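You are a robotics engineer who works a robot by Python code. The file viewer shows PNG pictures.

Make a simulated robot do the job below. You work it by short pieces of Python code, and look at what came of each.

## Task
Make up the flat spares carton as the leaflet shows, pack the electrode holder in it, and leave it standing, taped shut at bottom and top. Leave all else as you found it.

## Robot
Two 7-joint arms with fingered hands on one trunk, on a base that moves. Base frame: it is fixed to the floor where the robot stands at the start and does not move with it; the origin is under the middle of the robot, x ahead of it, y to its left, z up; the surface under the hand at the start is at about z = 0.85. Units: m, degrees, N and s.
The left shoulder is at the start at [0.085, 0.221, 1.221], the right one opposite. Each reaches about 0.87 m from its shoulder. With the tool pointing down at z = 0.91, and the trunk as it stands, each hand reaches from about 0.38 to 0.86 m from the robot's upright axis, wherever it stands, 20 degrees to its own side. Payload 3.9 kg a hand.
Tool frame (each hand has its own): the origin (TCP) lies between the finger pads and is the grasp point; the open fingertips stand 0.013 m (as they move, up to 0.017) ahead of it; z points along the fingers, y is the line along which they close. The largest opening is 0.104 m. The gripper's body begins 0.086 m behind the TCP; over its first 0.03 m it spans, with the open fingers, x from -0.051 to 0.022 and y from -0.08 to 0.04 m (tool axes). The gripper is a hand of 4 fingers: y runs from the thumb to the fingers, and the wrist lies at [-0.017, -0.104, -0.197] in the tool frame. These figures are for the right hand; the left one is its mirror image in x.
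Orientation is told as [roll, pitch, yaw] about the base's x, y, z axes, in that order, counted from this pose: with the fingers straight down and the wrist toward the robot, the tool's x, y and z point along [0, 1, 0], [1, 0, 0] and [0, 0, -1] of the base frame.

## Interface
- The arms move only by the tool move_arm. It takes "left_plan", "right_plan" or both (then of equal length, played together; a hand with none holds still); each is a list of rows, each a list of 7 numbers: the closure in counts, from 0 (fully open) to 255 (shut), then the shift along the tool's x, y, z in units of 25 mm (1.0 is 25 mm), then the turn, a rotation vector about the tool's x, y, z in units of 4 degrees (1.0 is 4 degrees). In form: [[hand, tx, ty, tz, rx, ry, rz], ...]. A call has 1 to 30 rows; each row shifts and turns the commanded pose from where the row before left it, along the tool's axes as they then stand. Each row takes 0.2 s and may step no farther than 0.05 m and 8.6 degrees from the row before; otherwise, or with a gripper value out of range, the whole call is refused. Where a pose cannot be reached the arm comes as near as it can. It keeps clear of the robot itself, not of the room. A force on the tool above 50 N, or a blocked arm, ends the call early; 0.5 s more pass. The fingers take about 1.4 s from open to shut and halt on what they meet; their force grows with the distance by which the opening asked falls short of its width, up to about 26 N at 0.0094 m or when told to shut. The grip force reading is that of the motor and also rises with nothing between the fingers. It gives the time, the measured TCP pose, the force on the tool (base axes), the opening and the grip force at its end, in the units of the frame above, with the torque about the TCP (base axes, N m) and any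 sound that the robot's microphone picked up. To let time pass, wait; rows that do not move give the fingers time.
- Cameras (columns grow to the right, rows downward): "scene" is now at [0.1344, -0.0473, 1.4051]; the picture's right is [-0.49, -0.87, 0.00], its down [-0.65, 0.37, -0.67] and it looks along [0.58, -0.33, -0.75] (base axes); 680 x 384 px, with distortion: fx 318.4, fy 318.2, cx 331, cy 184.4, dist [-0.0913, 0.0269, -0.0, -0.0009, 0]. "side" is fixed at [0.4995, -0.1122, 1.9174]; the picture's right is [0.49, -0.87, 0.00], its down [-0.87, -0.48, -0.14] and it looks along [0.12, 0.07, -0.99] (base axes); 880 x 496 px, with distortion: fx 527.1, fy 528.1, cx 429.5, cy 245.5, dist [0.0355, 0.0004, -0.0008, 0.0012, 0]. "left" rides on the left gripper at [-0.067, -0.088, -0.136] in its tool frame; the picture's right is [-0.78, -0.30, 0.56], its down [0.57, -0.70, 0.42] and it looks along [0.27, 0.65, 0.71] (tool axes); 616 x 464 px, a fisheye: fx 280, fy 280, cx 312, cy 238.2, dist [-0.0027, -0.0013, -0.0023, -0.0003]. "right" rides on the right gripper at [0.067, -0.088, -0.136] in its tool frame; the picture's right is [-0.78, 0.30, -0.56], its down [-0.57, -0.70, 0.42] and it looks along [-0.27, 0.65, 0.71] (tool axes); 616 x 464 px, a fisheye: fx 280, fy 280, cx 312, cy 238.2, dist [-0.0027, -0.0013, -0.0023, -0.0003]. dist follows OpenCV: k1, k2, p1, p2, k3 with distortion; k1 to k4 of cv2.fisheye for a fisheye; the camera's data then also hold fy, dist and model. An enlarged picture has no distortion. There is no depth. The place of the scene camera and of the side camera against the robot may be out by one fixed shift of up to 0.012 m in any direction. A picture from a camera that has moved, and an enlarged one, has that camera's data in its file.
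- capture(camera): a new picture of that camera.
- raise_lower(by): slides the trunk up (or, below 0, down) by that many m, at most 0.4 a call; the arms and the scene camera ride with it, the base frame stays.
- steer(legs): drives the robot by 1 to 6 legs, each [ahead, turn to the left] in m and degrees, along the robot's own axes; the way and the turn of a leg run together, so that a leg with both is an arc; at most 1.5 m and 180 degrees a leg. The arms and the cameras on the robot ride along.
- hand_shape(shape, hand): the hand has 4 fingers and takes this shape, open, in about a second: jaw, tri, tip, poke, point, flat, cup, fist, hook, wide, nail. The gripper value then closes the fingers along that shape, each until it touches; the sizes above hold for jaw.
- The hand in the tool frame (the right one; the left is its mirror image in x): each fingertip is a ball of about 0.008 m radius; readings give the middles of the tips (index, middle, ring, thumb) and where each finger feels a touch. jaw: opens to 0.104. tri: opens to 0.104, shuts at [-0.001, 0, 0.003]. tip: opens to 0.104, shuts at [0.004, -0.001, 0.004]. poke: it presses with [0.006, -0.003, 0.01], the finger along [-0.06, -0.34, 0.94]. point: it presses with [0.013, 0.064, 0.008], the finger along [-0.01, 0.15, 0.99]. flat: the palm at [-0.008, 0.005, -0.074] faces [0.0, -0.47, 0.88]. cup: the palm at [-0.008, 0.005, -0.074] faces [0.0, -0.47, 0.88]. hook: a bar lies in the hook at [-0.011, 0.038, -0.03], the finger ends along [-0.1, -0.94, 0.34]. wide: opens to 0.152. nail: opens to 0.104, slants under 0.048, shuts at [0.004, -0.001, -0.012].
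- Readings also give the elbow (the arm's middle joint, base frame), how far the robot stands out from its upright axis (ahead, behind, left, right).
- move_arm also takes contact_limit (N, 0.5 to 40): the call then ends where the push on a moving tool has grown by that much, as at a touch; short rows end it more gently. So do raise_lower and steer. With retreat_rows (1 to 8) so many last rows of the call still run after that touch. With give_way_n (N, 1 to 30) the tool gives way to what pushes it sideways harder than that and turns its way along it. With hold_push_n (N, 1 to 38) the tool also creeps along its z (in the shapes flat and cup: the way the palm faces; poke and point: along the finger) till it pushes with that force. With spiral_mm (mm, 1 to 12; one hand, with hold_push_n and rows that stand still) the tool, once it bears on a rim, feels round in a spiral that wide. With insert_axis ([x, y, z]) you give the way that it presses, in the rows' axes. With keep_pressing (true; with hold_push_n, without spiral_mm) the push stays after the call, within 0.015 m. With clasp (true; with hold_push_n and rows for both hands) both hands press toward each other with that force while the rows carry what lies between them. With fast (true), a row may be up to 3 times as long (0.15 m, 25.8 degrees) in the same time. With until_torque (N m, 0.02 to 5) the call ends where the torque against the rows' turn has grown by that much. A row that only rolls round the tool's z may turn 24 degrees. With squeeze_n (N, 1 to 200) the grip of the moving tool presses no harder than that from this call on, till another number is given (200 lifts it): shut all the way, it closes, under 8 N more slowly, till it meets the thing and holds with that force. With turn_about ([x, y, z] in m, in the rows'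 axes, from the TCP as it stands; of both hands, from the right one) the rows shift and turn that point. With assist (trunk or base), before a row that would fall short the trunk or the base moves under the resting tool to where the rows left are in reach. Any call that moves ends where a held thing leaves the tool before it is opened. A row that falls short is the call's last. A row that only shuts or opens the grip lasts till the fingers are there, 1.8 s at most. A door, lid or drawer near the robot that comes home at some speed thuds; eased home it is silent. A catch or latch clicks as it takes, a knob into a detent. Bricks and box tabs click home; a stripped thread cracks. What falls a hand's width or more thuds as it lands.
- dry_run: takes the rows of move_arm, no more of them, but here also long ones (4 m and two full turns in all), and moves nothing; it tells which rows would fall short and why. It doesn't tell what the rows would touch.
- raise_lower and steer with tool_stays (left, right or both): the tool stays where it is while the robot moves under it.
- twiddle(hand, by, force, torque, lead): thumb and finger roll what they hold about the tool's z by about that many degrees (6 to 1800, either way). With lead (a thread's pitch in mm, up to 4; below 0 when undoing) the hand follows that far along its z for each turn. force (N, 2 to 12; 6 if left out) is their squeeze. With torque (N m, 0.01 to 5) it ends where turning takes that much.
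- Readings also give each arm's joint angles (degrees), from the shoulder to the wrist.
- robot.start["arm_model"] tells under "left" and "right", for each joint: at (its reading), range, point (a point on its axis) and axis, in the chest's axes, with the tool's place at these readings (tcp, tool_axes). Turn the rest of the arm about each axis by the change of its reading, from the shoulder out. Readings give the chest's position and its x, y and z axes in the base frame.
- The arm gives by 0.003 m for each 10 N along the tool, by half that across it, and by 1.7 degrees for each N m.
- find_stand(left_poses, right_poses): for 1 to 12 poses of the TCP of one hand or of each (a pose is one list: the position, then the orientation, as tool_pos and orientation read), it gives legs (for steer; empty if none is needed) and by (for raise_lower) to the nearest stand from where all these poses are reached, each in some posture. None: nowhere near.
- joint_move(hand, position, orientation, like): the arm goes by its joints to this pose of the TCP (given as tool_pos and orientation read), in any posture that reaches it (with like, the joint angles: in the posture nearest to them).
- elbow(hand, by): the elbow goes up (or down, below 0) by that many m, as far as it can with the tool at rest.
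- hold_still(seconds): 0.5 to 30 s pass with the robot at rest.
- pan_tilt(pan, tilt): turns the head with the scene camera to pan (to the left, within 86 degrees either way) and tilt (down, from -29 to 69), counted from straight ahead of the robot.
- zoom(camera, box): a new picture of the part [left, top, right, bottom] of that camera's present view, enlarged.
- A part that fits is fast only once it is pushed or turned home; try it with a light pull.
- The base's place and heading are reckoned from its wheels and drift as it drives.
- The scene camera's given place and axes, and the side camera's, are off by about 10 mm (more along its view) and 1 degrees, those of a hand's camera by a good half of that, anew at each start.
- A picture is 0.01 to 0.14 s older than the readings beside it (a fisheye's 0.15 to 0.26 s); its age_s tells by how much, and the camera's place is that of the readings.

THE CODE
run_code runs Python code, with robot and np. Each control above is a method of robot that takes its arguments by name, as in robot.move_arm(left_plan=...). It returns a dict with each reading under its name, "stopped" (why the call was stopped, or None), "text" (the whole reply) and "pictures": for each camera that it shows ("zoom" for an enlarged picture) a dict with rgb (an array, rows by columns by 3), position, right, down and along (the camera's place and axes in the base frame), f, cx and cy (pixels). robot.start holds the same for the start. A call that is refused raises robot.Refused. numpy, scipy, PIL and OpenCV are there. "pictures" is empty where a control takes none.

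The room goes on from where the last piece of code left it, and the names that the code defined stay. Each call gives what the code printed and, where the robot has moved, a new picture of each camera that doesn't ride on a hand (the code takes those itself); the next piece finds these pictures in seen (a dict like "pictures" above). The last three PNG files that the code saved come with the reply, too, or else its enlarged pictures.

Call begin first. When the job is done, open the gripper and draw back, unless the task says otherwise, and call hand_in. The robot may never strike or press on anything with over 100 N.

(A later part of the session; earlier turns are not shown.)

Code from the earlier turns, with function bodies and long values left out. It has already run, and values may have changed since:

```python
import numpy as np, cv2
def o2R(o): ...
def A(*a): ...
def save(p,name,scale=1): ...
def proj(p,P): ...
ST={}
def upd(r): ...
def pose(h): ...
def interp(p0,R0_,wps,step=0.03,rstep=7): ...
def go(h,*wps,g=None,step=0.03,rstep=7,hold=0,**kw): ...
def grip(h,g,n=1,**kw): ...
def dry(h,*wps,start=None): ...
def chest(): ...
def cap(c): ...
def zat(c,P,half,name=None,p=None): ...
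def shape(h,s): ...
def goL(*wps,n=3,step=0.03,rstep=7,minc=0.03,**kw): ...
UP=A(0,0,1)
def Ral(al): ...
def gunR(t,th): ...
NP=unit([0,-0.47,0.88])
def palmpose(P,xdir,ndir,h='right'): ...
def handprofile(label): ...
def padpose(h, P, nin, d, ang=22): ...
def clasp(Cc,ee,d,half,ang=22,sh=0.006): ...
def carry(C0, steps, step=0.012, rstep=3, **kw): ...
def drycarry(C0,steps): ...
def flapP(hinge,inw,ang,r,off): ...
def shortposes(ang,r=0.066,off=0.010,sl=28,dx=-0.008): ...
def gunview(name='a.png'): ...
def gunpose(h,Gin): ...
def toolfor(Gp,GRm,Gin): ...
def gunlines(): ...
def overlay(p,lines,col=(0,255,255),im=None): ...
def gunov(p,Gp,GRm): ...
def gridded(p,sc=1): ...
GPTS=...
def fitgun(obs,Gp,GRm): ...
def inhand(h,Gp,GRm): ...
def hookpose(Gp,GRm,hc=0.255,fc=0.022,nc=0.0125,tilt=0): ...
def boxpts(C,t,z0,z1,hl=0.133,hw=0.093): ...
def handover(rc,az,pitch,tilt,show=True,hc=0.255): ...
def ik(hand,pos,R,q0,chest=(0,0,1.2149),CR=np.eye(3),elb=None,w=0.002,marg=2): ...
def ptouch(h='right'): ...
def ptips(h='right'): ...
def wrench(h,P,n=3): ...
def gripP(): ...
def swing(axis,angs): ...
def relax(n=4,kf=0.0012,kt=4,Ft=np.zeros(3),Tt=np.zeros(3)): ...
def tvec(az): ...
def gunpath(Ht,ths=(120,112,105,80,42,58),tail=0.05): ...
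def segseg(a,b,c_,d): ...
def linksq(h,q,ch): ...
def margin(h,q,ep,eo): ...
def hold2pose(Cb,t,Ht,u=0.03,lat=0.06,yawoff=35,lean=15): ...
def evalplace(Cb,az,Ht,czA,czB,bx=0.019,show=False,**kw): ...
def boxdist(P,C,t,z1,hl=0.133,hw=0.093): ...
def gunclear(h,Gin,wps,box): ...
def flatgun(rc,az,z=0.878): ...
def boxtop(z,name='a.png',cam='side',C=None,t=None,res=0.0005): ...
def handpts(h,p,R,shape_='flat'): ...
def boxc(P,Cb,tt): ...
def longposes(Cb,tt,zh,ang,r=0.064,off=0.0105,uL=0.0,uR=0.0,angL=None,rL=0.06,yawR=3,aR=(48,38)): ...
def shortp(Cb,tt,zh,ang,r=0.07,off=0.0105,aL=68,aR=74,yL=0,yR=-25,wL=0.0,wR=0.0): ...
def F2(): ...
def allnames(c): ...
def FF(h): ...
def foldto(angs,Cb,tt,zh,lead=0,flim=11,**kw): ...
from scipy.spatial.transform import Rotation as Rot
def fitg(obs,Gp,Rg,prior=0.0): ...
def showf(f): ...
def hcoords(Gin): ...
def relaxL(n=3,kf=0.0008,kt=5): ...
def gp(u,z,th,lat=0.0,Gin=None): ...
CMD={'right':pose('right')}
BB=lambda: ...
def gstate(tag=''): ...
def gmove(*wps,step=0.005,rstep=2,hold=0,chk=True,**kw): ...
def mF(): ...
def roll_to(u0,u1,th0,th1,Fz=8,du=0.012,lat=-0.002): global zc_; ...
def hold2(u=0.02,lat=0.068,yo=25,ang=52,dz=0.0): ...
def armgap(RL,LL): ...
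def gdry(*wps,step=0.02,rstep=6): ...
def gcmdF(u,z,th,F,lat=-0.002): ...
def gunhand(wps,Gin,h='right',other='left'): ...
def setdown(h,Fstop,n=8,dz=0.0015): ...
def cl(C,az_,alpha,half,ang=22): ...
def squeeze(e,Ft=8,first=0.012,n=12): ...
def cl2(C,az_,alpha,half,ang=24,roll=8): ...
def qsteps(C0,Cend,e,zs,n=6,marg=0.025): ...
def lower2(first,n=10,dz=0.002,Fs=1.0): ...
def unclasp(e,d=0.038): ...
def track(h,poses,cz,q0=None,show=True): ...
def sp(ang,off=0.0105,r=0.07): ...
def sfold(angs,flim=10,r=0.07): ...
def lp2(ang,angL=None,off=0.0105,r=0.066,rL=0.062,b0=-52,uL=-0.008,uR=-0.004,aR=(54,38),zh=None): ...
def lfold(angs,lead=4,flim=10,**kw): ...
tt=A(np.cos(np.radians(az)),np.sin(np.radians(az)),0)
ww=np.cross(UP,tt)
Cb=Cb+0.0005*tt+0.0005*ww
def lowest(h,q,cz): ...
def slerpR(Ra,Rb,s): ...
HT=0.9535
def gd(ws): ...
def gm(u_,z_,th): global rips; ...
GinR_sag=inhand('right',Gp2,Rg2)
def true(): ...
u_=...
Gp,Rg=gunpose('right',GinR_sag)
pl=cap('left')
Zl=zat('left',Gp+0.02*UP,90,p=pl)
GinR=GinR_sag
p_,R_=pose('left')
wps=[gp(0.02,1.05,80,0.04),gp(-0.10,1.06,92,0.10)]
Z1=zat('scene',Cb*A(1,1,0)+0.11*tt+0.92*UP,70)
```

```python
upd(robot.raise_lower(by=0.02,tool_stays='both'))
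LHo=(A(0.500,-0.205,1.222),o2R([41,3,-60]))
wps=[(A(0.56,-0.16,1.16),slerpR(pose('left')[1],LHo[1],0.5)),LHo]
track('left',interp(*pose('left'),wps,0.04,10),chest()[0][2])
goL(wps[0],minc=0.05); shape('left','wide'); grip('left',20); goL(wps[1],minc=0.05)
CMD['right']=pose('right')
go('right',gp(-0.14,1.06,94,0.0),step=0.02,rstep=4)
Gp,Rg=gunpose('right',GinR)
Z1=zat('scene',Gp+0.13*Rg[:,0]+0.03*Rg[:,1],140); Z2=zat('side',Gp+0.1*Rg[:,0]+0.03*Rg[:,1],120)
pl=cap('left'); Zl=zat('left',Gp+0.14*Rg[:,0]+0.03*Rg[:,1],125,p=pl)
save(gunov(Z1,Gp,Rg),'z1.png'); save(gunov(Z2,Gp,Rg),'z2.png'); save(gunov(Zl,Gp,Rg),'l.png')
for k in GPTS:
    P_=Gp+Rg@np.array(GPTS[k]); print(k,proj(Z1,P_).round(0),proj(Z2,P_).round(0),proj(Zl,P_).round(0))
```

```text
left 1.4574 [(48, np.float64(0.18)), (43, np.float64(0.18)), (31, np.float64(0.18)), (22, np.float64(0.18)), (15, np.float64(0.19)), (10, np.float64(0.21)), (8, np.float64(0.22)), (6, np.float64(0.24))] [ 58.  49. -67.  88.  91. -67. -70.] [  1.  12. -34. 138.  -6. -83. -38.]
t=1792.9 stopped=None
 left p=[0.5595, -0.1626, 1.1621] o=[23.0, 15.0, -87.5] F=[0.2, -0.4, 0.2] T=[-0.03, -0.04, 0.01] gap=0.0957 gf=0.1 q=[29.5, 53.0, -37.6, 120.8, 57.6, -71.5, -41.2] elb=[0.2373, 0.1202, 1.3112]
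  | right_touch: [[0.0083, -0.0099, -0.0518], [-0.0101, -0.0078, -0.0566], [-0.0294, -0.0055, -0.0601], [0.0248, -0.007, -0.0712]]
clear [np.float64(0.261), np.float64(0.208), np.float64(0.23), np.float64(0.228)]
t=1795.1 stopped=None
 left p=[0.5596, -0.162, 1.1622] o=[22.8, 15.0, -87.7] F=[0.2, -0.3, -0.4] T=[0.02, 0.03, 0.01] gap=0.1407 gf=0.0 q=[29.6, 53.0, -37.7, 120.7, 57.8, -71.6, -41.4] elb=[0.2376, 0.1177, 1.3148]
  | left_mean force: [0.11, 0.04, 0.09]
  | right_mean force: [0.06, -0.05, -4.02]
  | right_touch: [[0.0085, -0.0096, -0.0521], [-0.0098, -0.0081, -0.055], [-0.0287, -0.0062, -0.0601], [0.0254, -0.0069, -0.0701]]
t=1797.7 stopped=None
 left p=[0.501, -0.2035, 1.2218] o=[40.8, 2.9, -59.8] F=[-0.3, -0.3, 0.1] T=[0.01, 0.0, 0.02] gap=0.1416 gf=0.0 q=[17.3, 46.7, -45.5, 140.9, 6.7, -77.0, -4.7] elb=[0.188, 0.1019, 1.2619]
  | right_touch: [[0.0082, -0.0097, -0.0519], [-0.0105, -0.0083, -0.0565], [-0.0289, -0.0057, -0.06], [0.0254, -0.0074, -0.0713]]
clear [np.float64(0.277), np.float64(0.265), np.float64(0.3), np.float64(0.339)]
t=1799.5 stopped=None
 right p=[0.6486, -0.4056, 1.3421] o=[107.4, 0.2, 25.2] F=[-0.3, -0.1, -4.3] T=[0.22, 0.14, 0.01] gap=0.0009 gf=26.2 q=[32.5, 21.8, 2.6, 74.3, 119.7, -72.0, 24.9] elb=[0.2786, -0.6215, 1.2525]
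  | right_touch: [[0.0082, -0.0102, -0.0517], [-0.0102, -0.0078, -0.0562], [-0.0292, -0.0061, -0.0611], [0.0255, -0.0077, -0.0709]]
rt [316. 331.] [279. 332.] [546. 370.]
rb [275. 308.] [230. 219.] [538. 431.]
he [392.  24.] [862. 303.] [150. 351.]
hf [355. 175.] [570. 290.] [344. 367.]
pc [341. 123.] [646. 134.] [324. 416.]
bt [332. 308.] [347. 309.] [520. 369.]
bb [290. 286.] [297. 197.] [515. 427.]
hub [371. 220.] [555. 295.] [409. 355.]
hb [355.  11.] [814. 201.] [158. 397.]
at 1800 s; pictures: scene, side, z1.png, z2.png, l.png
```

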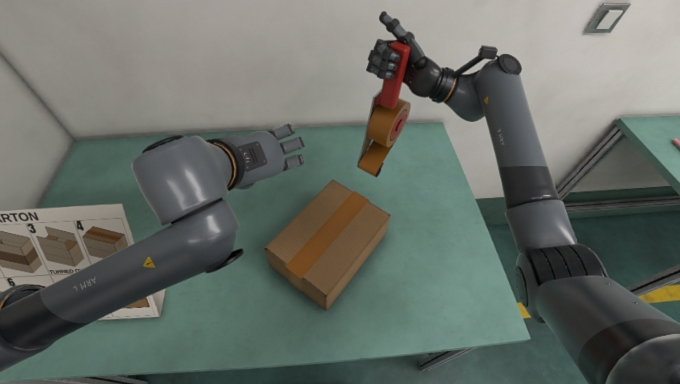

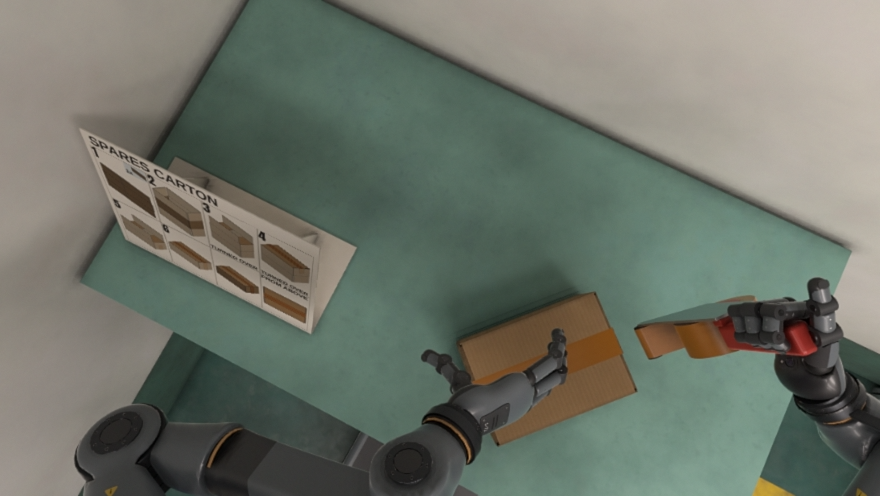

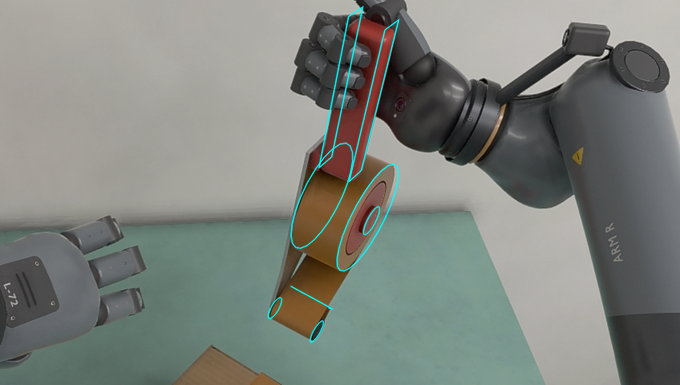

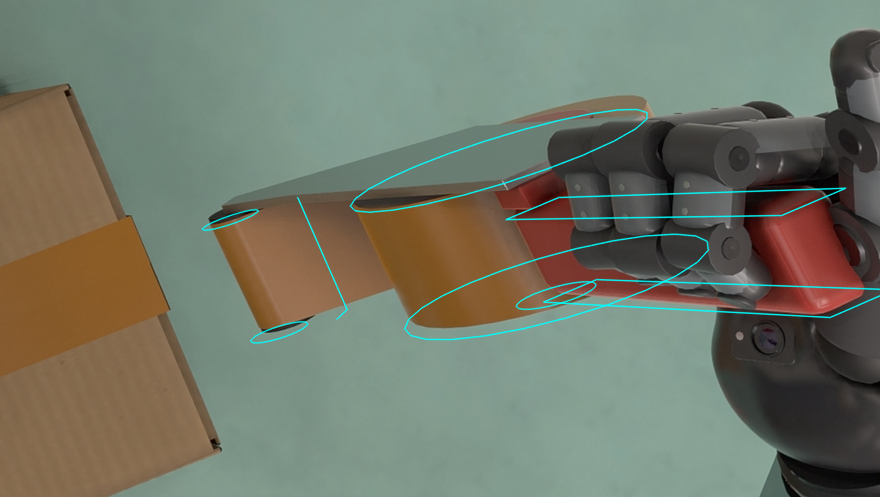

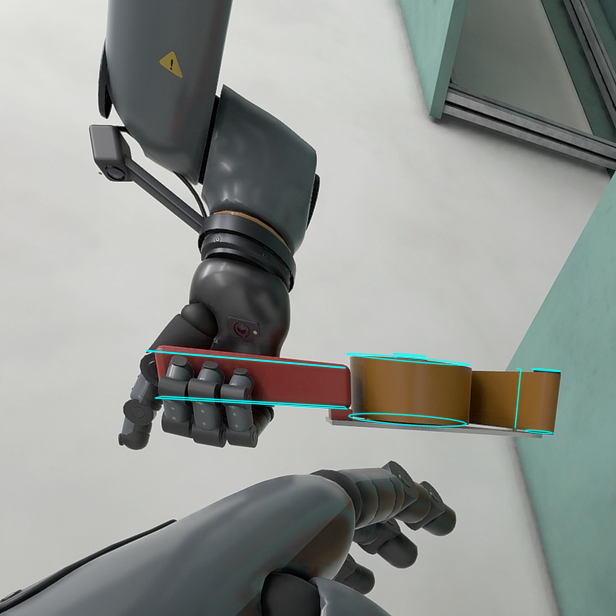

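```python
obs=[(Z1,'rt',(316,330)),(Z1,'hub',(371,219)),(Z1,'hf',(355,174)),(Z2,'rt',(288,322)),(Z2,'rb',(236,212)),(Z2,'he',(846,304)),
     (Zl,'rt',(547,371)),(Zl,'rb',(539,432)),(Zl,'hf',(350,365)),(Zl,'he',(157,346))]
Gp2,Rg2=fitg(obs,Gp,Rg); GinR=inhand('right',Gp2,Rg2); print(GinR)
pl_,Rl_=pose('left'); zl_=Rl_[:,2]; hh=Rl_[:,0]
GinT=(A(-0.098,-0.056,0.004),np.eye(3))
Gt=pl_+Rl_@GinT[0]
T0=toolfor(Gt,Rl_,GinR)
w_a=(T0[0]+0.055*zl_+0.035*hh,T0[1]); w_b=(w_a[0]+0.05*zl_+0.025*hh,T0[1])
Rgt=gunR(tt,100)
w_c=toolfor(A(0.60,-0.22,1.08),slerpR(Rl_,Rgt,0.4),GinR)
w_d=toolfor(A(0.645,-0.36,1.06),slerpR(Rl_,Rgt,0.8),GinR)
wps=[w_d,w_c,w_b,w_a,T0]
print(gunhand(wps,GinR)); gunclear('right',GinR,wps,(Cb,tt,HT)); dry('right',*wps);
```

```text
res mm [[2.3, -0.4], [0.1, 1.1], [0.4, 3.7], [-0.4, -0.2], [0.0, -0.2], [1.8, 2.0], [-0.3, 0.8], [0.6, 0.3], [-1.3, 2.4], [-0.8, 2.1]] d [ 5.8 -2.9 -5.2] rot [-0.3 -1.8  1.7]
(array([-0.2674, -0.019 , -0.1055]), array([[ 0.9656,  0.2298, -0.122 ],
       [ 0.0027,  0.46  ,  0.8879],
       [ 0.2602, -0.8576,  0.4436]]))
[0.197 0.194 0.191 0.188 0.185 0.182 0.177 0.172 0.164 0.156 0.148 0.14  0.134 0.127 0.121 0.116 0.112 0.109 0.107 0.107 0.108 0.111 0.11  0.11
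 0.107 0.105 0.104 0.102 0.101 0.099 0.098 0.085 0.073 0.061 0.049 0.039 0.03  0.024 0.021 0.022]
gun clearance: box 0.089 leaflet 0.183 lowest 1.042
12 rows: every row is in reach
right fingertips at the last pose, as now bent (base frame): [[0.608, -0.105, 1.341], [0.597, -0.11, 1.327], [0.585, -0.117, 1.313], [0.68, -0.101, 1.329]]
at 1800 s; pictures: scene, side
```

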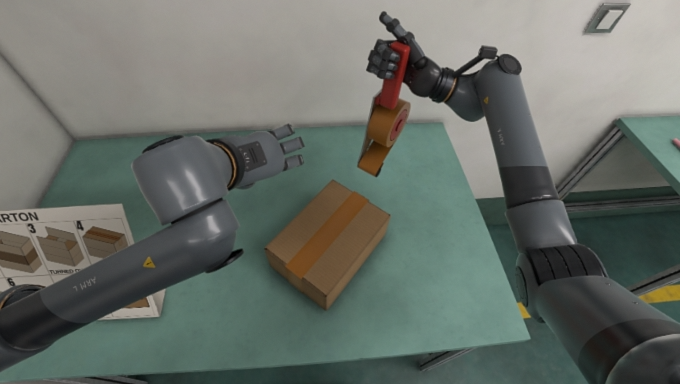

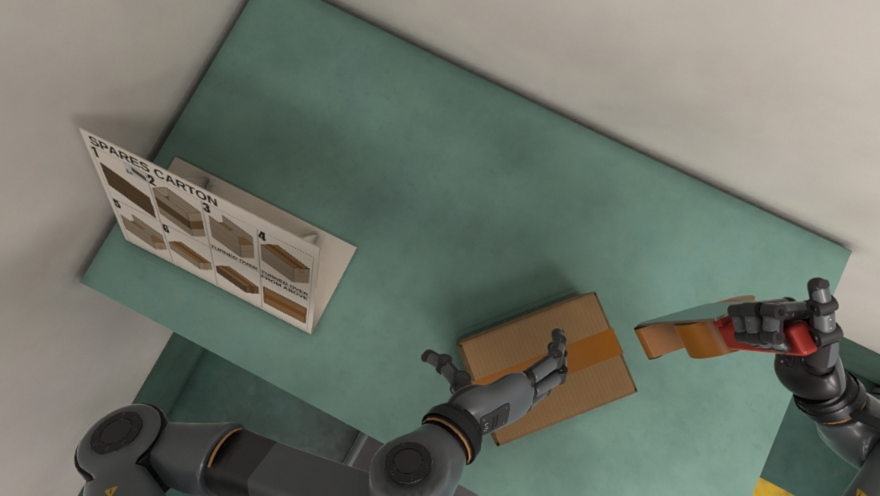

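```python
go('right',w_d,w_c,w_b,step=0.02,rstep=4)
go('right',w_a,step=0.012)
Gp,Rg=gunpose('right',GinR)
pl=cap('left'); save(gunov(pl,Gp,Rg),'l.png')
Z2=zat('side',Gp+0.14*Rg[:,0]+0.03*Rg[:,1],150); save(gunov(Z2,Gp,Rg),'z2.png')
for k in ('rt','he','hf','hub','pc','bt','bb'):
    P_=Gp+Rg@np.array(GPTS[k]); print(k,proj(pl,P_).round(0),proj(Z2,P_).round(0))
```

```text
t=1804.8 stopped=None
 right p=[0.7089, 0.0012, 1.2824] o=[80.9, 43.5, -5.7] F=[0.4, -0.9, -4.7] T=[0.53, -0.37, -0.01] gap=0.0008 gf=26.1 q=[72.6, -4.5, -52.1, 44.9, 62.4, -32.7, 115.8] elb=[0.3599, -0.4242, 1.3776]
  | right_touch: [[0.0084, -0.01, -0.0525], [-0.0105, -0.0077, -0.0563], [-0.0289, -0.0062, -0.0599], [0.023, -0.0094, -0.0735]]
t=1806.4 stopped=None
 right p=[0.6615, -0.0285, 1.3041] o=[80.6, 44.0, -5.9] F=[-0.1, -0.4, -4.5] T=[0.53, -0.34, 0.01] gap=0.0007 gf=26.1 q=[62.0, 7.0, -53.2, 73.1, 47.3, -41.4, 132.7] elb=[0.3627, -0.4941, 1.3343]
  | right_touch: [[0.0079, -0.0096, -0.0525], [-0.01, -0.0083, -0.0562], [-0.0282, -0.0066, -0.0598], [0.0226, -0.0086, -0.0731]]
rt [446. 327.] [365. 523.]
he [181. 416.] [483. -59.]
hf [255. 387.] [454. 225.]
hub [285. 328.] [513. 355.]
pc [264. 359.] [537. 144.]
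bt [411. 303.] [422. 504.]
bb [426. 317.] [412. 431.]
at 1806 s; pictures: scene, side, l.png, z2.png
```

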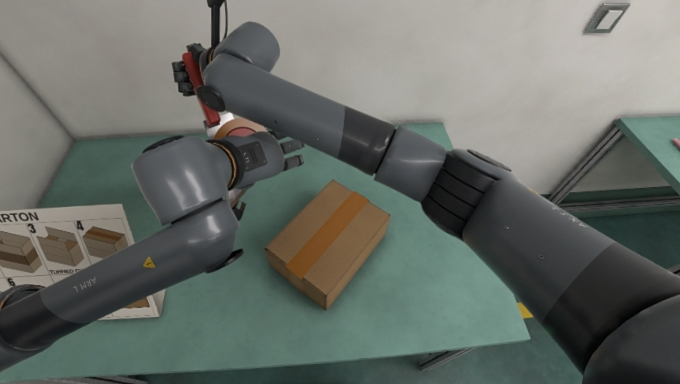

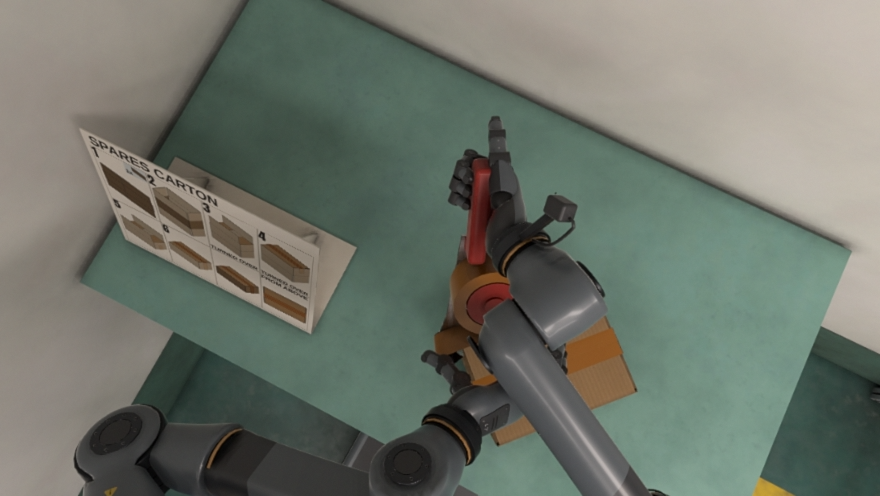

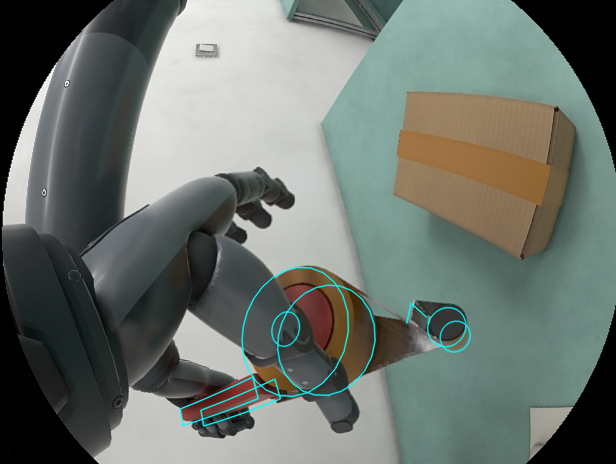

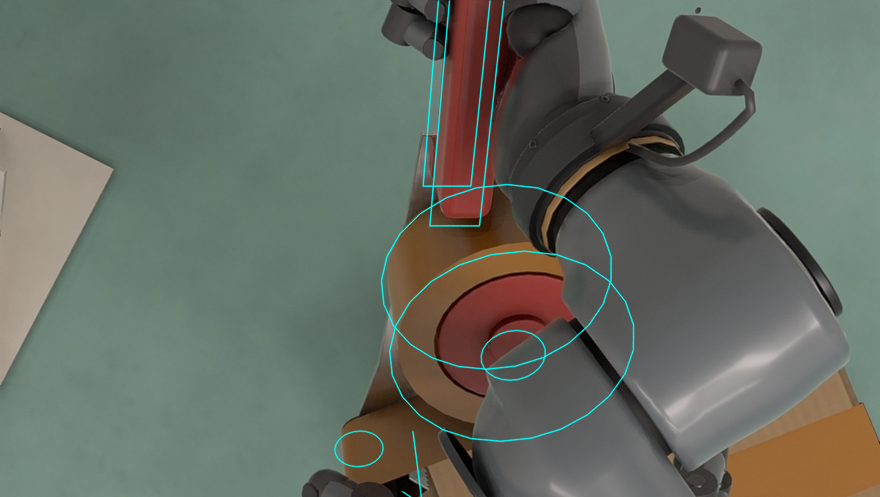

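```python
obs=[(pl,'rt',(447,322)),(pl,'he',(181,413)),(pl,'bt',(413,300)),(Z2,'hf',(466,217)),(Z2,'hub',(522,344))]
Gp2,Rg2=fitg(obs,Gp,Rg,prior=0.3)
print(np.degrees(Rot.from_matrix(Rg2@Rg.T).magnitude()))
d_=(Gp2+Rg2@A(0.105,0.0594,0))-(Gp+Rg@A(0.105,0.0594,0)); print('roll centre shift',Rl_.T@d_)
T1=(T0[0]-d_,T0[1])
r=go('right',T1,step=0.006,contact_limit=3)
GinR=(GinR[0]+T0[1].T@d_,GinR[1])
Gp,Rg=gunpose('right',GinR); print(inhand('left',Gp,Rg))
pl=cap('left'); save(gunov(pl,Gp,Rg),'l.png')
```

```text
res mm [[-1.2, 0.4], [0.7, -0.6], [-1.1, 0.1], [-1.0, 1.0], [-0.5, 1.0]] d [ 6.6 -0.1 -6.3] rot [ 1.6 -0.8  0.5]
1.9008746485867039
roll centre shift [0.0001 0.0041 0.0068]
t=1809.7 stopped=None
 right p=[0.6032, -0.0602, 1.328] o=[80.5, 44.4, -5.9] F=[1.2, -0.1, -4.2] T=[0.54, -0.42, 0.06] gap=0.0007 gf=26.1 q=[54.8, 14.5, -52.6, 94.1, 40.0, -50.1, 141.7] elb=[0.3514, -0.5386, 1.3114]
  | left_touch: [-, -, -, [-0.0025, -0.05, -0.0222]]
  | right_touch: [[0.0082, -0.0106, -0.0521], [-0.0099, -0.0083, -0.0563], [-0.0291, -0.0048, -0.0602], [0.0234, -0.0095, -0.0727]]
(array([-0.0975, -0.0552,  0.0008]), array([[ 1.    , -0.0024, -0.0093],
       [ 0.0024,  1.    , -0.0019],
       [ 0.0093,  0.0019,  1.    ]]))
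at 1810 s; pictures: scene, side, l.png
```

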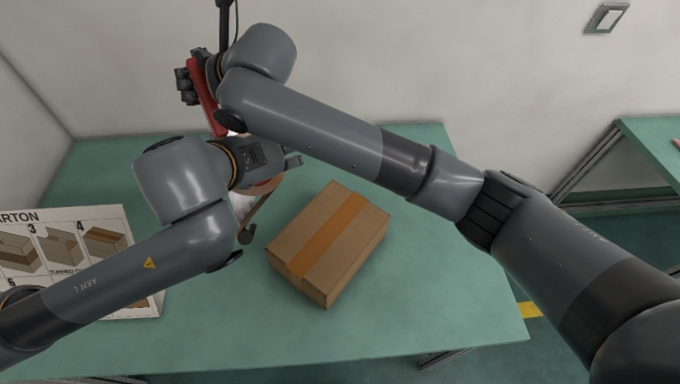

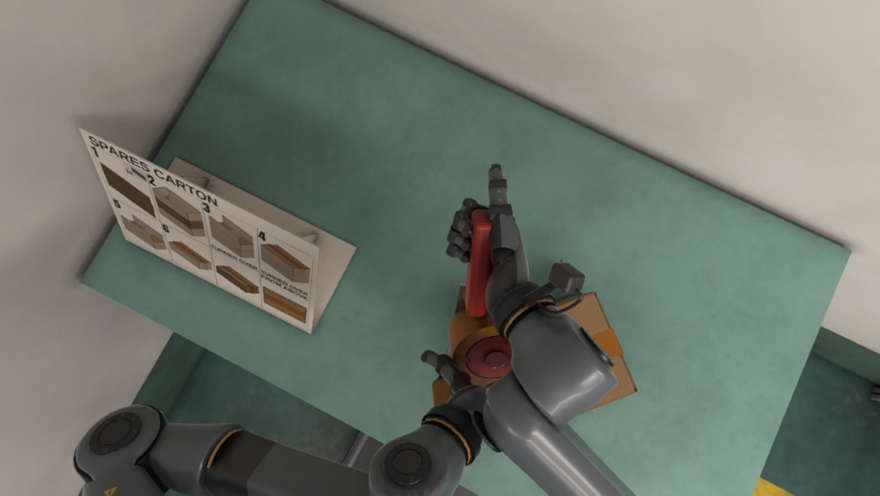

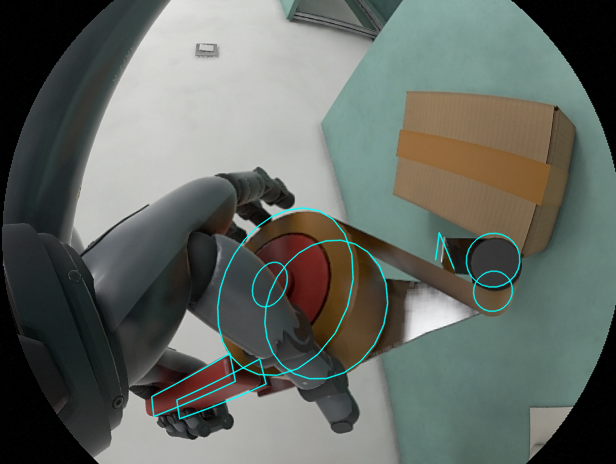

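```python
grip('left',255,n=4,squeeze_n=200)
print(ST['left_fingertips'])
relaxL(1) if False else None
pl=cap('left'); save(gunov(pl,*gunpose('right',GinR)),'l.png')
```

```text
t=1811.8 stopped=None
 left p=[0.5004, -0.2051, 1.2215] o=[40.8, 3.1, -60.1] F=[-2.7, -3.9, 0.1] T=[0.1, -0.03, 0.02] gap=0.1022 gf=25.9 q=[17.4, 46.7, -45.8, 141.0, 6.7, -77.0, -4.8] elb=[0.1901, 0.1017, 1.264]
  | left_mean force: [-0.5, -1.96, -0.03]
  | left_touch: [[-0.0101, 0.0463, -0.0155], [0.0105, 0.0477, 0.0036], -, [-0.0011, -0.0564, -0.0176]]
  | right_mean force: [0.84, 1.77, -4.21]
  | right_touch: [[0.0089, -0.0115, -0.0527], [-0.0099, -0.0086, -0.0559], [-0.0292, -0.0065, -0.0605], [0.024, -0.0087, -0.0731]]
[[-0.0121, 0.0557, 0.0033], [0.0106, 0.0542, 0.0035], [0.034, 0.0514, 0.0006], [-0.0008, -0.0669, -0.0015]]
at 1812 s; pictures: scene, side, l.png
```

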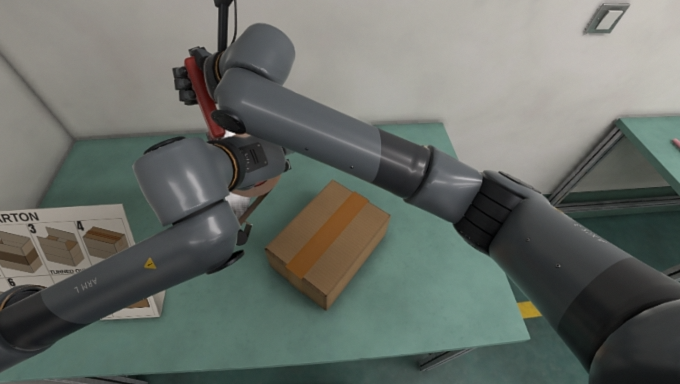

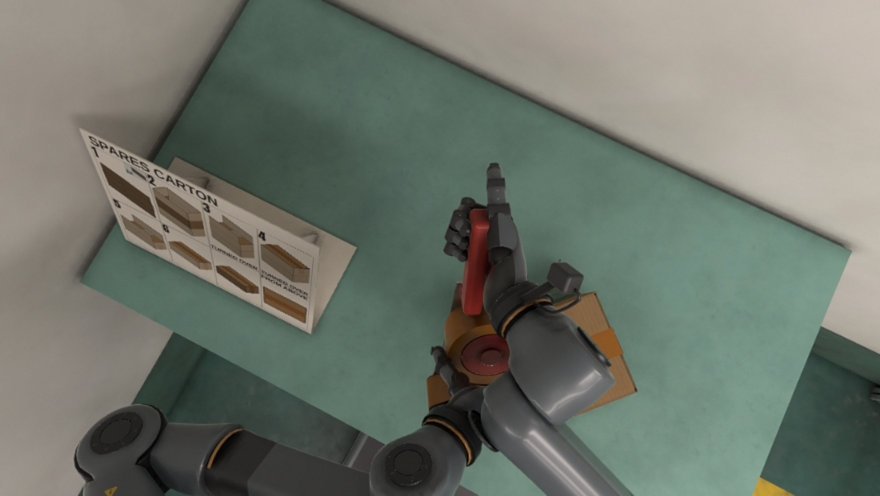

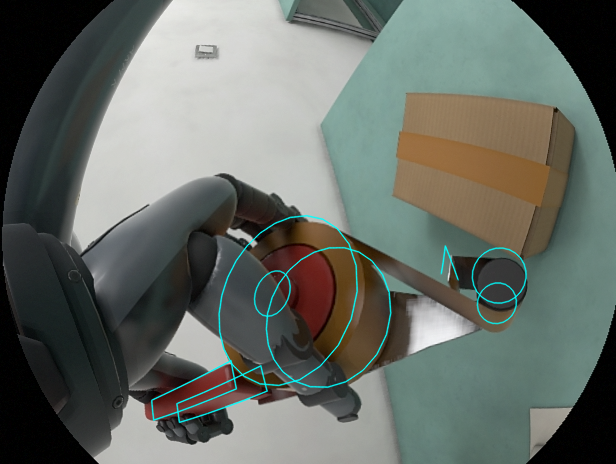

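```python
relaxL(2)
print(ST['left_fingertips'],ST['left_touch'])
grip('right',255,n=3,squeeze_n=6)
print(ST['left_fingertips'])
pl=cap('left'); save(gunov(pl,*gunpose('right',GinR)),'l.png')
```

```text
L F [-2.1 -3.6  0.3] T [0.38 0.01 0.13] | R F [ 2.1  3.  -4.5] T [0.53, -0.6, -0.13]
L F [-1.  -0.3 -0.1] T [ 0.11 -0.    0.09] | R F [ 0.6  0.1 -4.3] T [0.42, -0.48, 0.0]
[[-0.0124, 0.0534, 0.0026], [0.0108, 0.0563, 0.0044], [0.0339, 0.0519, 0.001], [-0.0002, -0.0614, 0.0001]] [[-0.0098, 0.0469, -0.0151], [0.0113, 0.0518, 0.0046], [0.0313, 0.0471, 0.0017], [-0.0009, -0.0544, -0.0142]]
t=1816.4 stopped=None
 right p=[0.6022, -0.0599, 1.3269] o=[80.4, 44.6, -6.1] F=[-1.7, -3.3, -5.3] T=[0.52, -0.34, -0.02] gap=0.0008 gf=6.8 q=[54.8, 14.5, -52.6, 94.2, 40.2, -50.4, 141.7] elb=[0.3518, -0.5375, 1.3115]
  | left_mean force: [1.19, 2.93, 1.22]
  | left_touch: [[-0.0108, 0.0469, -0.0146], [0.011, 0.0508, 0.0038], [0.0322, 0.0472, 0.0013], [-0.001, -0.0538, -0.0135]]
  | right_mean force: [-0.97, -2.85, -5.55]
  | right_touch: [[0.009, -0.0117, -0.0517], [-0.01, -0.0075, -0.0556], [-0.0292, -0.0056, -0.0586], [0.0241, -0.0077, -0.0721]]
[[-0.0115, 0.0516, 0.0036], [0.0108, 0.0563, 0.0044], [0.0339, 0.0519, 0.001], [0.0001, -0.0632, 0.0004]]
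at 1816 s; pictures: scene, side, l.png
```

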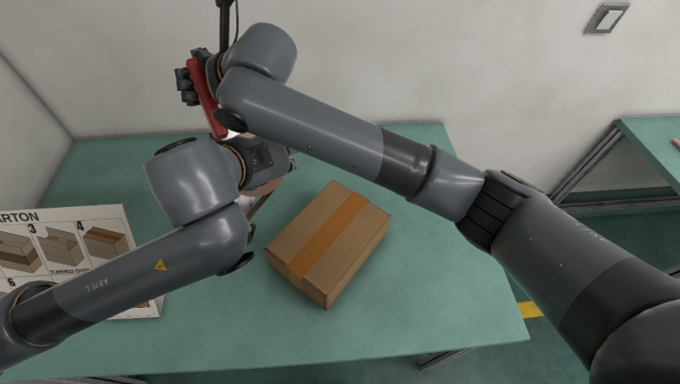

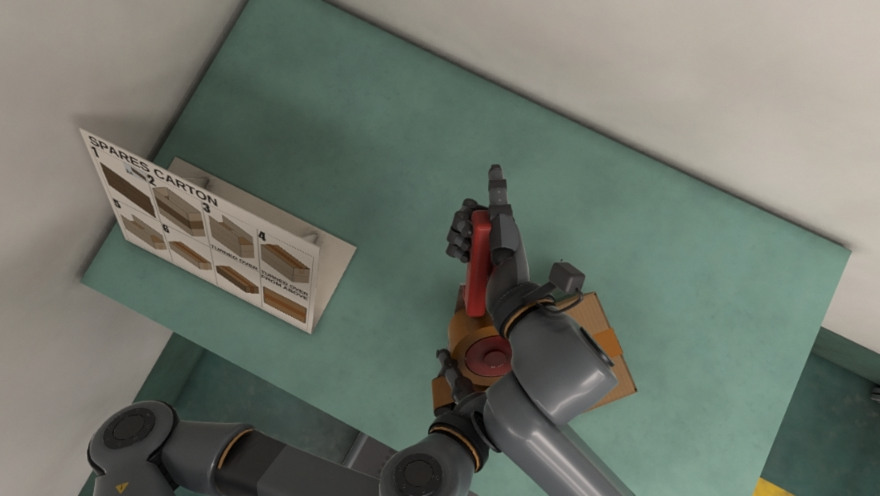

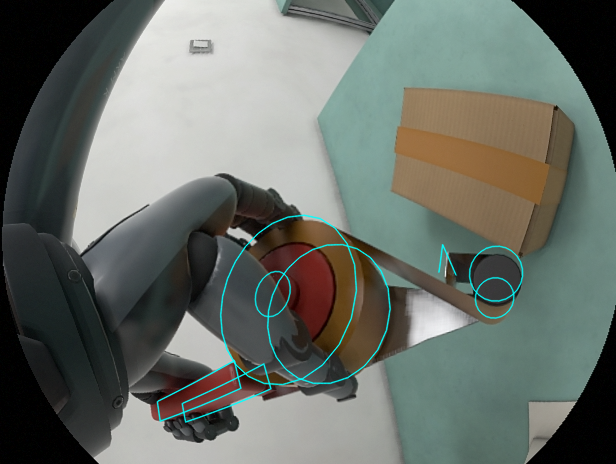

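```python
upd(robot.hold_still(seconds=2)); print(ST['left_touch'],ST['left_gripper_force'])
grip('right',130,n=3); print(ptips())
grip('right',0,n=3); print(ptips())
upd(robot.hold_still(seconds=2)); print(ST['left_touch'],ST['left_gripper_force'],ST['left_mean force'],ST['right_mean force'])
pl=cap('left'); save(gunov(pl,*gunpose('right',GinR)),'l.png')
```

```text
[[-0.01, 0.0482, -0.0149], [0.0111, 0.0516, 0.0047], [0.032, 0.0471, 0.0017], [-0.001, -0.0538, -0.0138]] 25.6
t=1820.1 stopped=None
 right p=[0.6033, -0.0595, 1.3275] o=[80.8, 44.2, -5.5] F=[1.2, -0.5, -0.4] T=[0.02, -0.01, 0.11] gap=0.0199 gf=0.0 q=[54.6, 14.6, -52.6, 94.2, 40.2, -49.8, 141.3] elb=[0.3472, -0.5401, 1.3093]
  | left_mean force: [-0.41, 2.06, 0.26]
  | left_touch: [[-0.0096, 0.048, -0.0152], [0.0108, 0.0519, 0.0043], [0.0317, 0.0468, 0.001], [-0.0036, -0.0546, -0.0148]]
  | right_mean force: [0.56, -2.14, -2.01]
  | right_touch: [-, -, -, [0.023, -0.0088, -0.0689]]
[[0.017, 0.026, 0.033], [-0.003, 0.029, 0.037], [-0.023, 0.023, 0.034], [0.058, 0.053, 0.008]]
t=1821.6 stopped=None
 right p=[0.6033, -0.0595, 1.3274] o=[80.8, 44.2, -5.5] F=[2.6, -0.9, 0.1] T=[0.03, 0.01, 0.08] gap=0.0395 gf=0.1 q=[54.7, 14.6, -52.6, 94.1, 40.2, -49.8, 141.2] elb=[0.3518, -0.5392, 1.3112]
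  | left_mean force: [-1.28, 1.25, 0.04]
  | left_touch: [[-0.0102, 0.0474, -0.0152], [0.0118, 0.0512, 0.0039], [0.0321, 0.0474, 0.0014], [-0.0025, -0.0536, -0.0142]]
  | right_mean force: [1.58, -1.17, -0.04]
  | right_touch: [-, -, -, [0.0233, -0.0092, -0.0697]]
[[0.018, 0.052, 0.038], [-0.003, 0.058, 0.041], [-0.024, 0.051, 0.038], [0.058, 0.053, 0.008]]
[[-0.0107, 0.0481, -0.0152], [0.0105, 0.0526, 0.0043], [0.0312, 0.0461, 0.0012], [-0.0029, -0.0528, -0.0126]] 26.6 [-1.41, 1.27, -0.05] [1.56, -1.31, -0.38]
at 1824 s; pictures: scene, side, l.png
```

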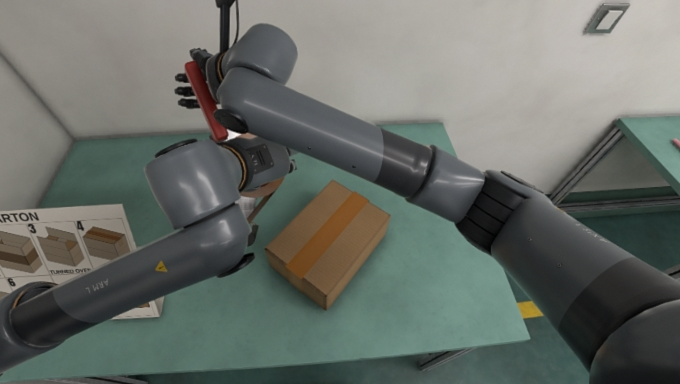

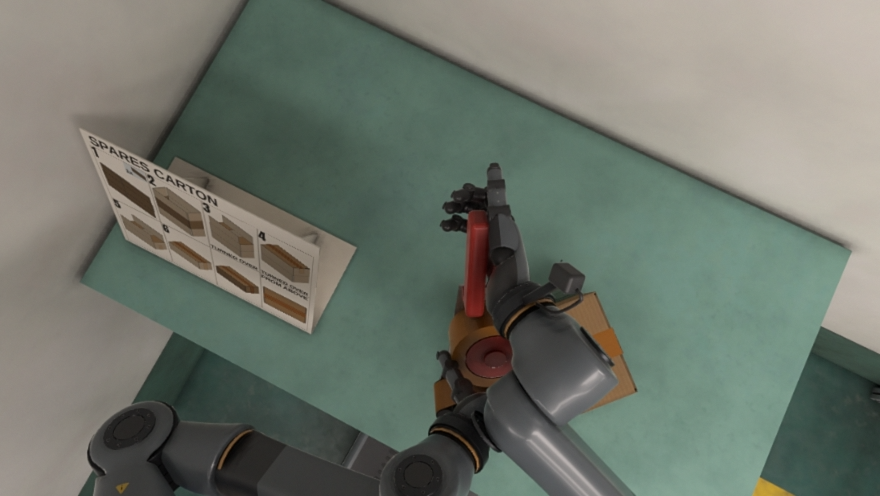

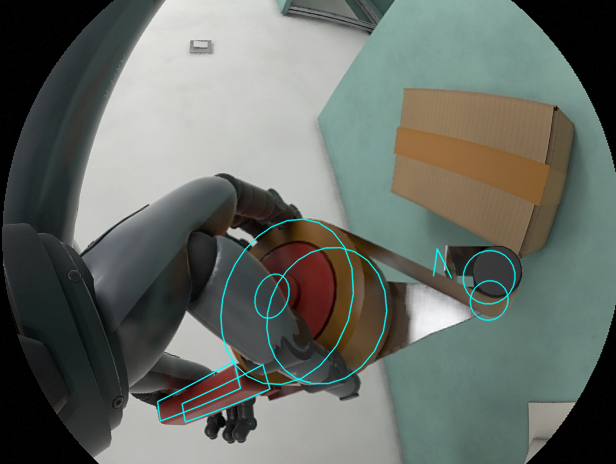

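```python
p_,R_=pose('right'); nrm=R_@NP
go('right',(p_-0.012*nrm,R_),step=0.003,hold=3)
print(ST['left_touch'])
lt=ST['left_touch']
if all(x is not None for x in lt) and lt[3][2]<-0.009:
    go('right',(p_-0.09*nrm,R_),step=0.01,contact_limit=3)
    go('right',(p_-0.19*nrm,R_),step=0.02)
GinL=(A(-0.098,-0.056,0.010),np.eye(3))
Gp,Rg=gunpose('left',GinL)
pl=cap('left'); Z1=zat('scene',Gp+0.2*Rg[:,0],130); Z2=zat('side',Gp+0.17*Rg[:,0]+0.03*Rg[:,1],190)
save(pl['rgb'],'l.png'); save(Z1['rgb'],'z1.png'); save(Z2['rgb'],'z2.png')
for k in ('rt','he','hf','hub','pc'):
    P_=Gp+Rg@np.array(GPTS[k]); print(k,proj(pl,P_).round(0),proj(Z1,P_).round(0),proj(Z2,P_).round(0))
```

```text
t=1825.5 stopped=None
 right p=[0.6079, -0.0695, 1.3248] o=[80.8, 44.2, -5.7] F=[-0.4, 0.3, -0.4] T=[-0.01, 0.02, -0.02] gap=0.0395 gf=0.2 q=[54.0, 15.7, -52.2, 94.6, 40.9, -49.5, 140.3] elb=[0.3489, -0.549, 1.3094]
  | left_mean force: [0.01, 0.08, 0.0]
  | left_touch: [[-0.0105, 0.0476, -0.0151], [0.0114, 0.0525, 0.004], [0.0313, 0.0474, 0.0026], [-0.0006, -0.053, -0.0137]]
  | right_mean force: [-0.06, 0.27, -0.16]
[[-0.0105, 0.0476, -0.0151], [0.0114, 0.0525, 0.004], [0.0313, 0.0474, 0.0026], [-0.0006, -0.053, -0.0137]]
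t=1829.1 stopped=None
 right p=[0.6354, -0.1413, 1.3074] o=[80.9, 44.2, -5.5] F=[0.7, 0.5, -1.1] T=[0.02, -0.03, -0.02] gap=0.0395 gf=0.1 q=[50.8, 25.8, -50.1, 98.0, 50.2, -45.9, 132.5] elb=[0.3376, -0.5995, 1.3141]
  | left_touch: [[-0.0104, 0.0481, -0.0148], [0.0111, 0.0516, 0.0037], [0.0321, 0.0471, 0.0021], [-0.0011, -0.0532, -0.0133]]
t=1830.6 stopped=None
 right p=[0.6712, -0.232, 1.2833] o=[80.9, 44.2, -5.7] F=[-0.2, -0.2, -0.4] T=[-0.03, -0.01, -0.01] gap=0.0395 gf=0.0 q=[46.7, 35.4, -45.0, 97.1, 65.3, -43.3, 117.1] elb=[0.3225, -0.6494, 1.318]
  | left_touch: [[-0.0096, 0.0479, -0.0155], [0.0113, 0.052, 0.0044], [0.032, 0.0468, 0.0018], [-0.0003, -0.0528, -0.0135]]
rt [499. 264.] [481. 486.] [373. 506.]
he [159. 408.] [346.  38.] [476.  63.]
hf [243. 369.] [427. 235.] [449. 279.]
hub [281. 287.] [506. 302.] [495. 379.]
pc [257. 338.] [467. 207.] [514. 206.]
at 1831 s; pictures: scene, side, l.png, z1.png, z2.png
```

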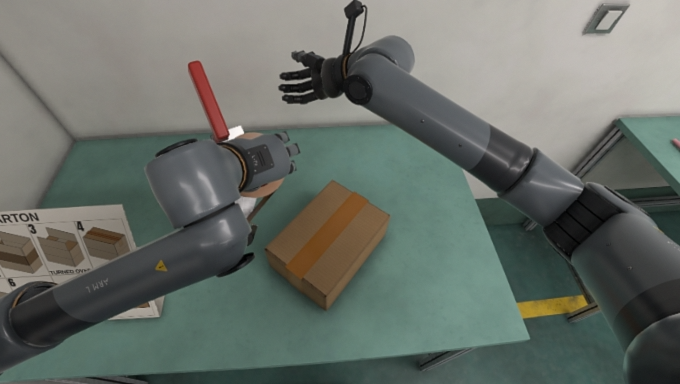

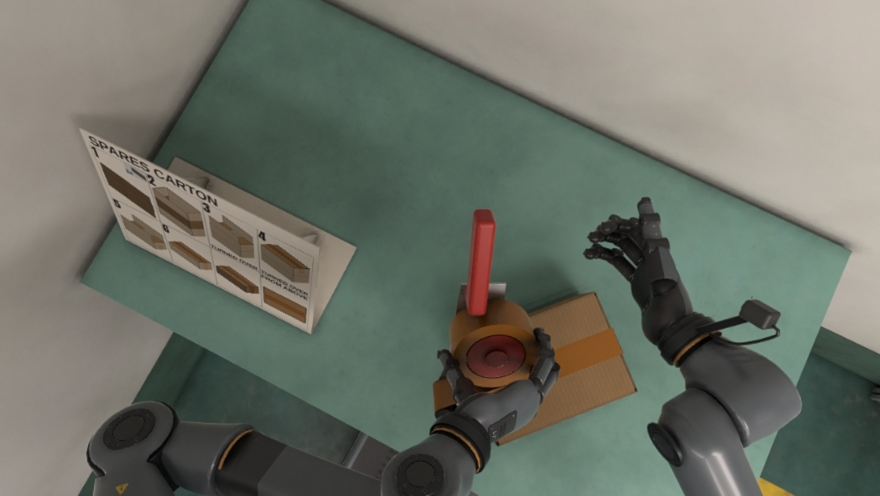

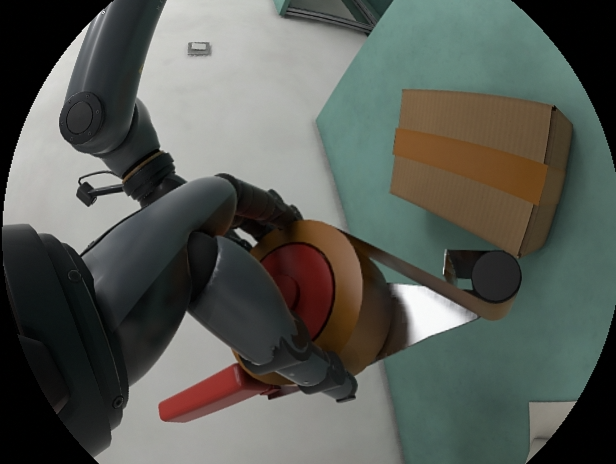

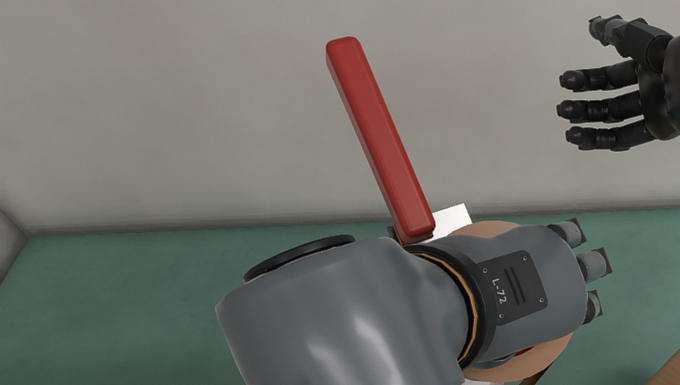

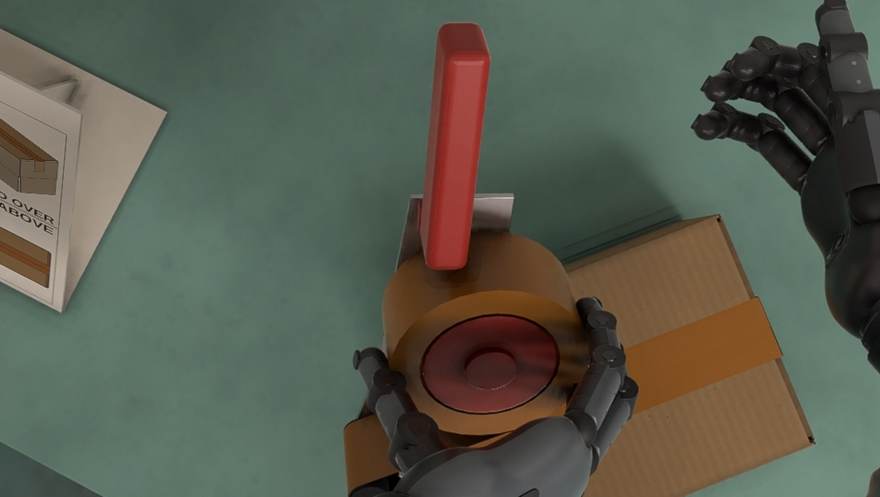

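```python
obs=[(pl,'rt',(496,276)),(pl,'he',(159,410)),(pl,'hf',(241,373)),(Z1,'he',(341,37)),(Z1,'hf',(422,235)),(Z2,'he',(469,57)),(Z2,'hf',(447,270)),(Z2,'hub',(490,370)),(Z2,'pc',(513,195))]
Gp2,Rg2=fitg(obs,Gp,Rg); GinL=inhand('left',Gp2,Rg2); print(GinL)
VI=(A(0.76,-0.51,0.96),o2R([0,0,110]))
wps=[(A(0.70,-0.42,1.22),o2R([45,20,35])),(A(0.74,-0.50,1.10),o2R([10,5,85])),VI]
track('right',interp(*pose('right'),wps,0.05,12),chest()[0][2]); dry('right',*wps);
```

```text
res mm [[-0.0, -0.5], [0.2, 0.6], [2.6, -0.2], [-0.3, -1.5], [-0.1, -1.6], [1.1, 0.0], [-1.1, 0.2], [0.7, 0.1], [-0.5, 1.4]] d [ 5.7  4.5 -3.5] rot [-0.4 -1.5 -0.8]
(array([-0.095 , -0.0566,  0.0175]), array([[ 0.9998,  0.004 ,  0.0201],
       [-0.0045,  0.9997,  0.0232],
       [-0.02  , -0.0232,  0.9995]]))
right 1.4592 [(53, None), (57, None), (50, None), (43, None), (37, None), (26, None), (-8, None), (-16, None), (-22, None), (-27, None), (-30, None), (-33, None), (-47, None), (-63, None), (-81, None)] [ 45.  33. -37.  91.  77. -52.  91.] [  61.   19.  -46.   21.   91.  -65. -111.]
13 rows: right hand would fall short: row 6, 7, 8, 9, 10, 11, 12, 13 (row 6: the arm is stretched; short by 0.027 m and 12.0 degrees; no clear posture reaches the last pose from here; it does with the base 0.2 m ahead and 0.0 to the left; with assist the robot looks for a place from which the rows are in reach)
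right fingertips at the last pose, as now bent (base frame): [[0.738, -0.483, 0.978], [0.757, -0.472, 0.971], [0.779, -0.469, 0.977], [0.696, -0.483, 1.003]]
at 1831 s; pictures: scene, side
```

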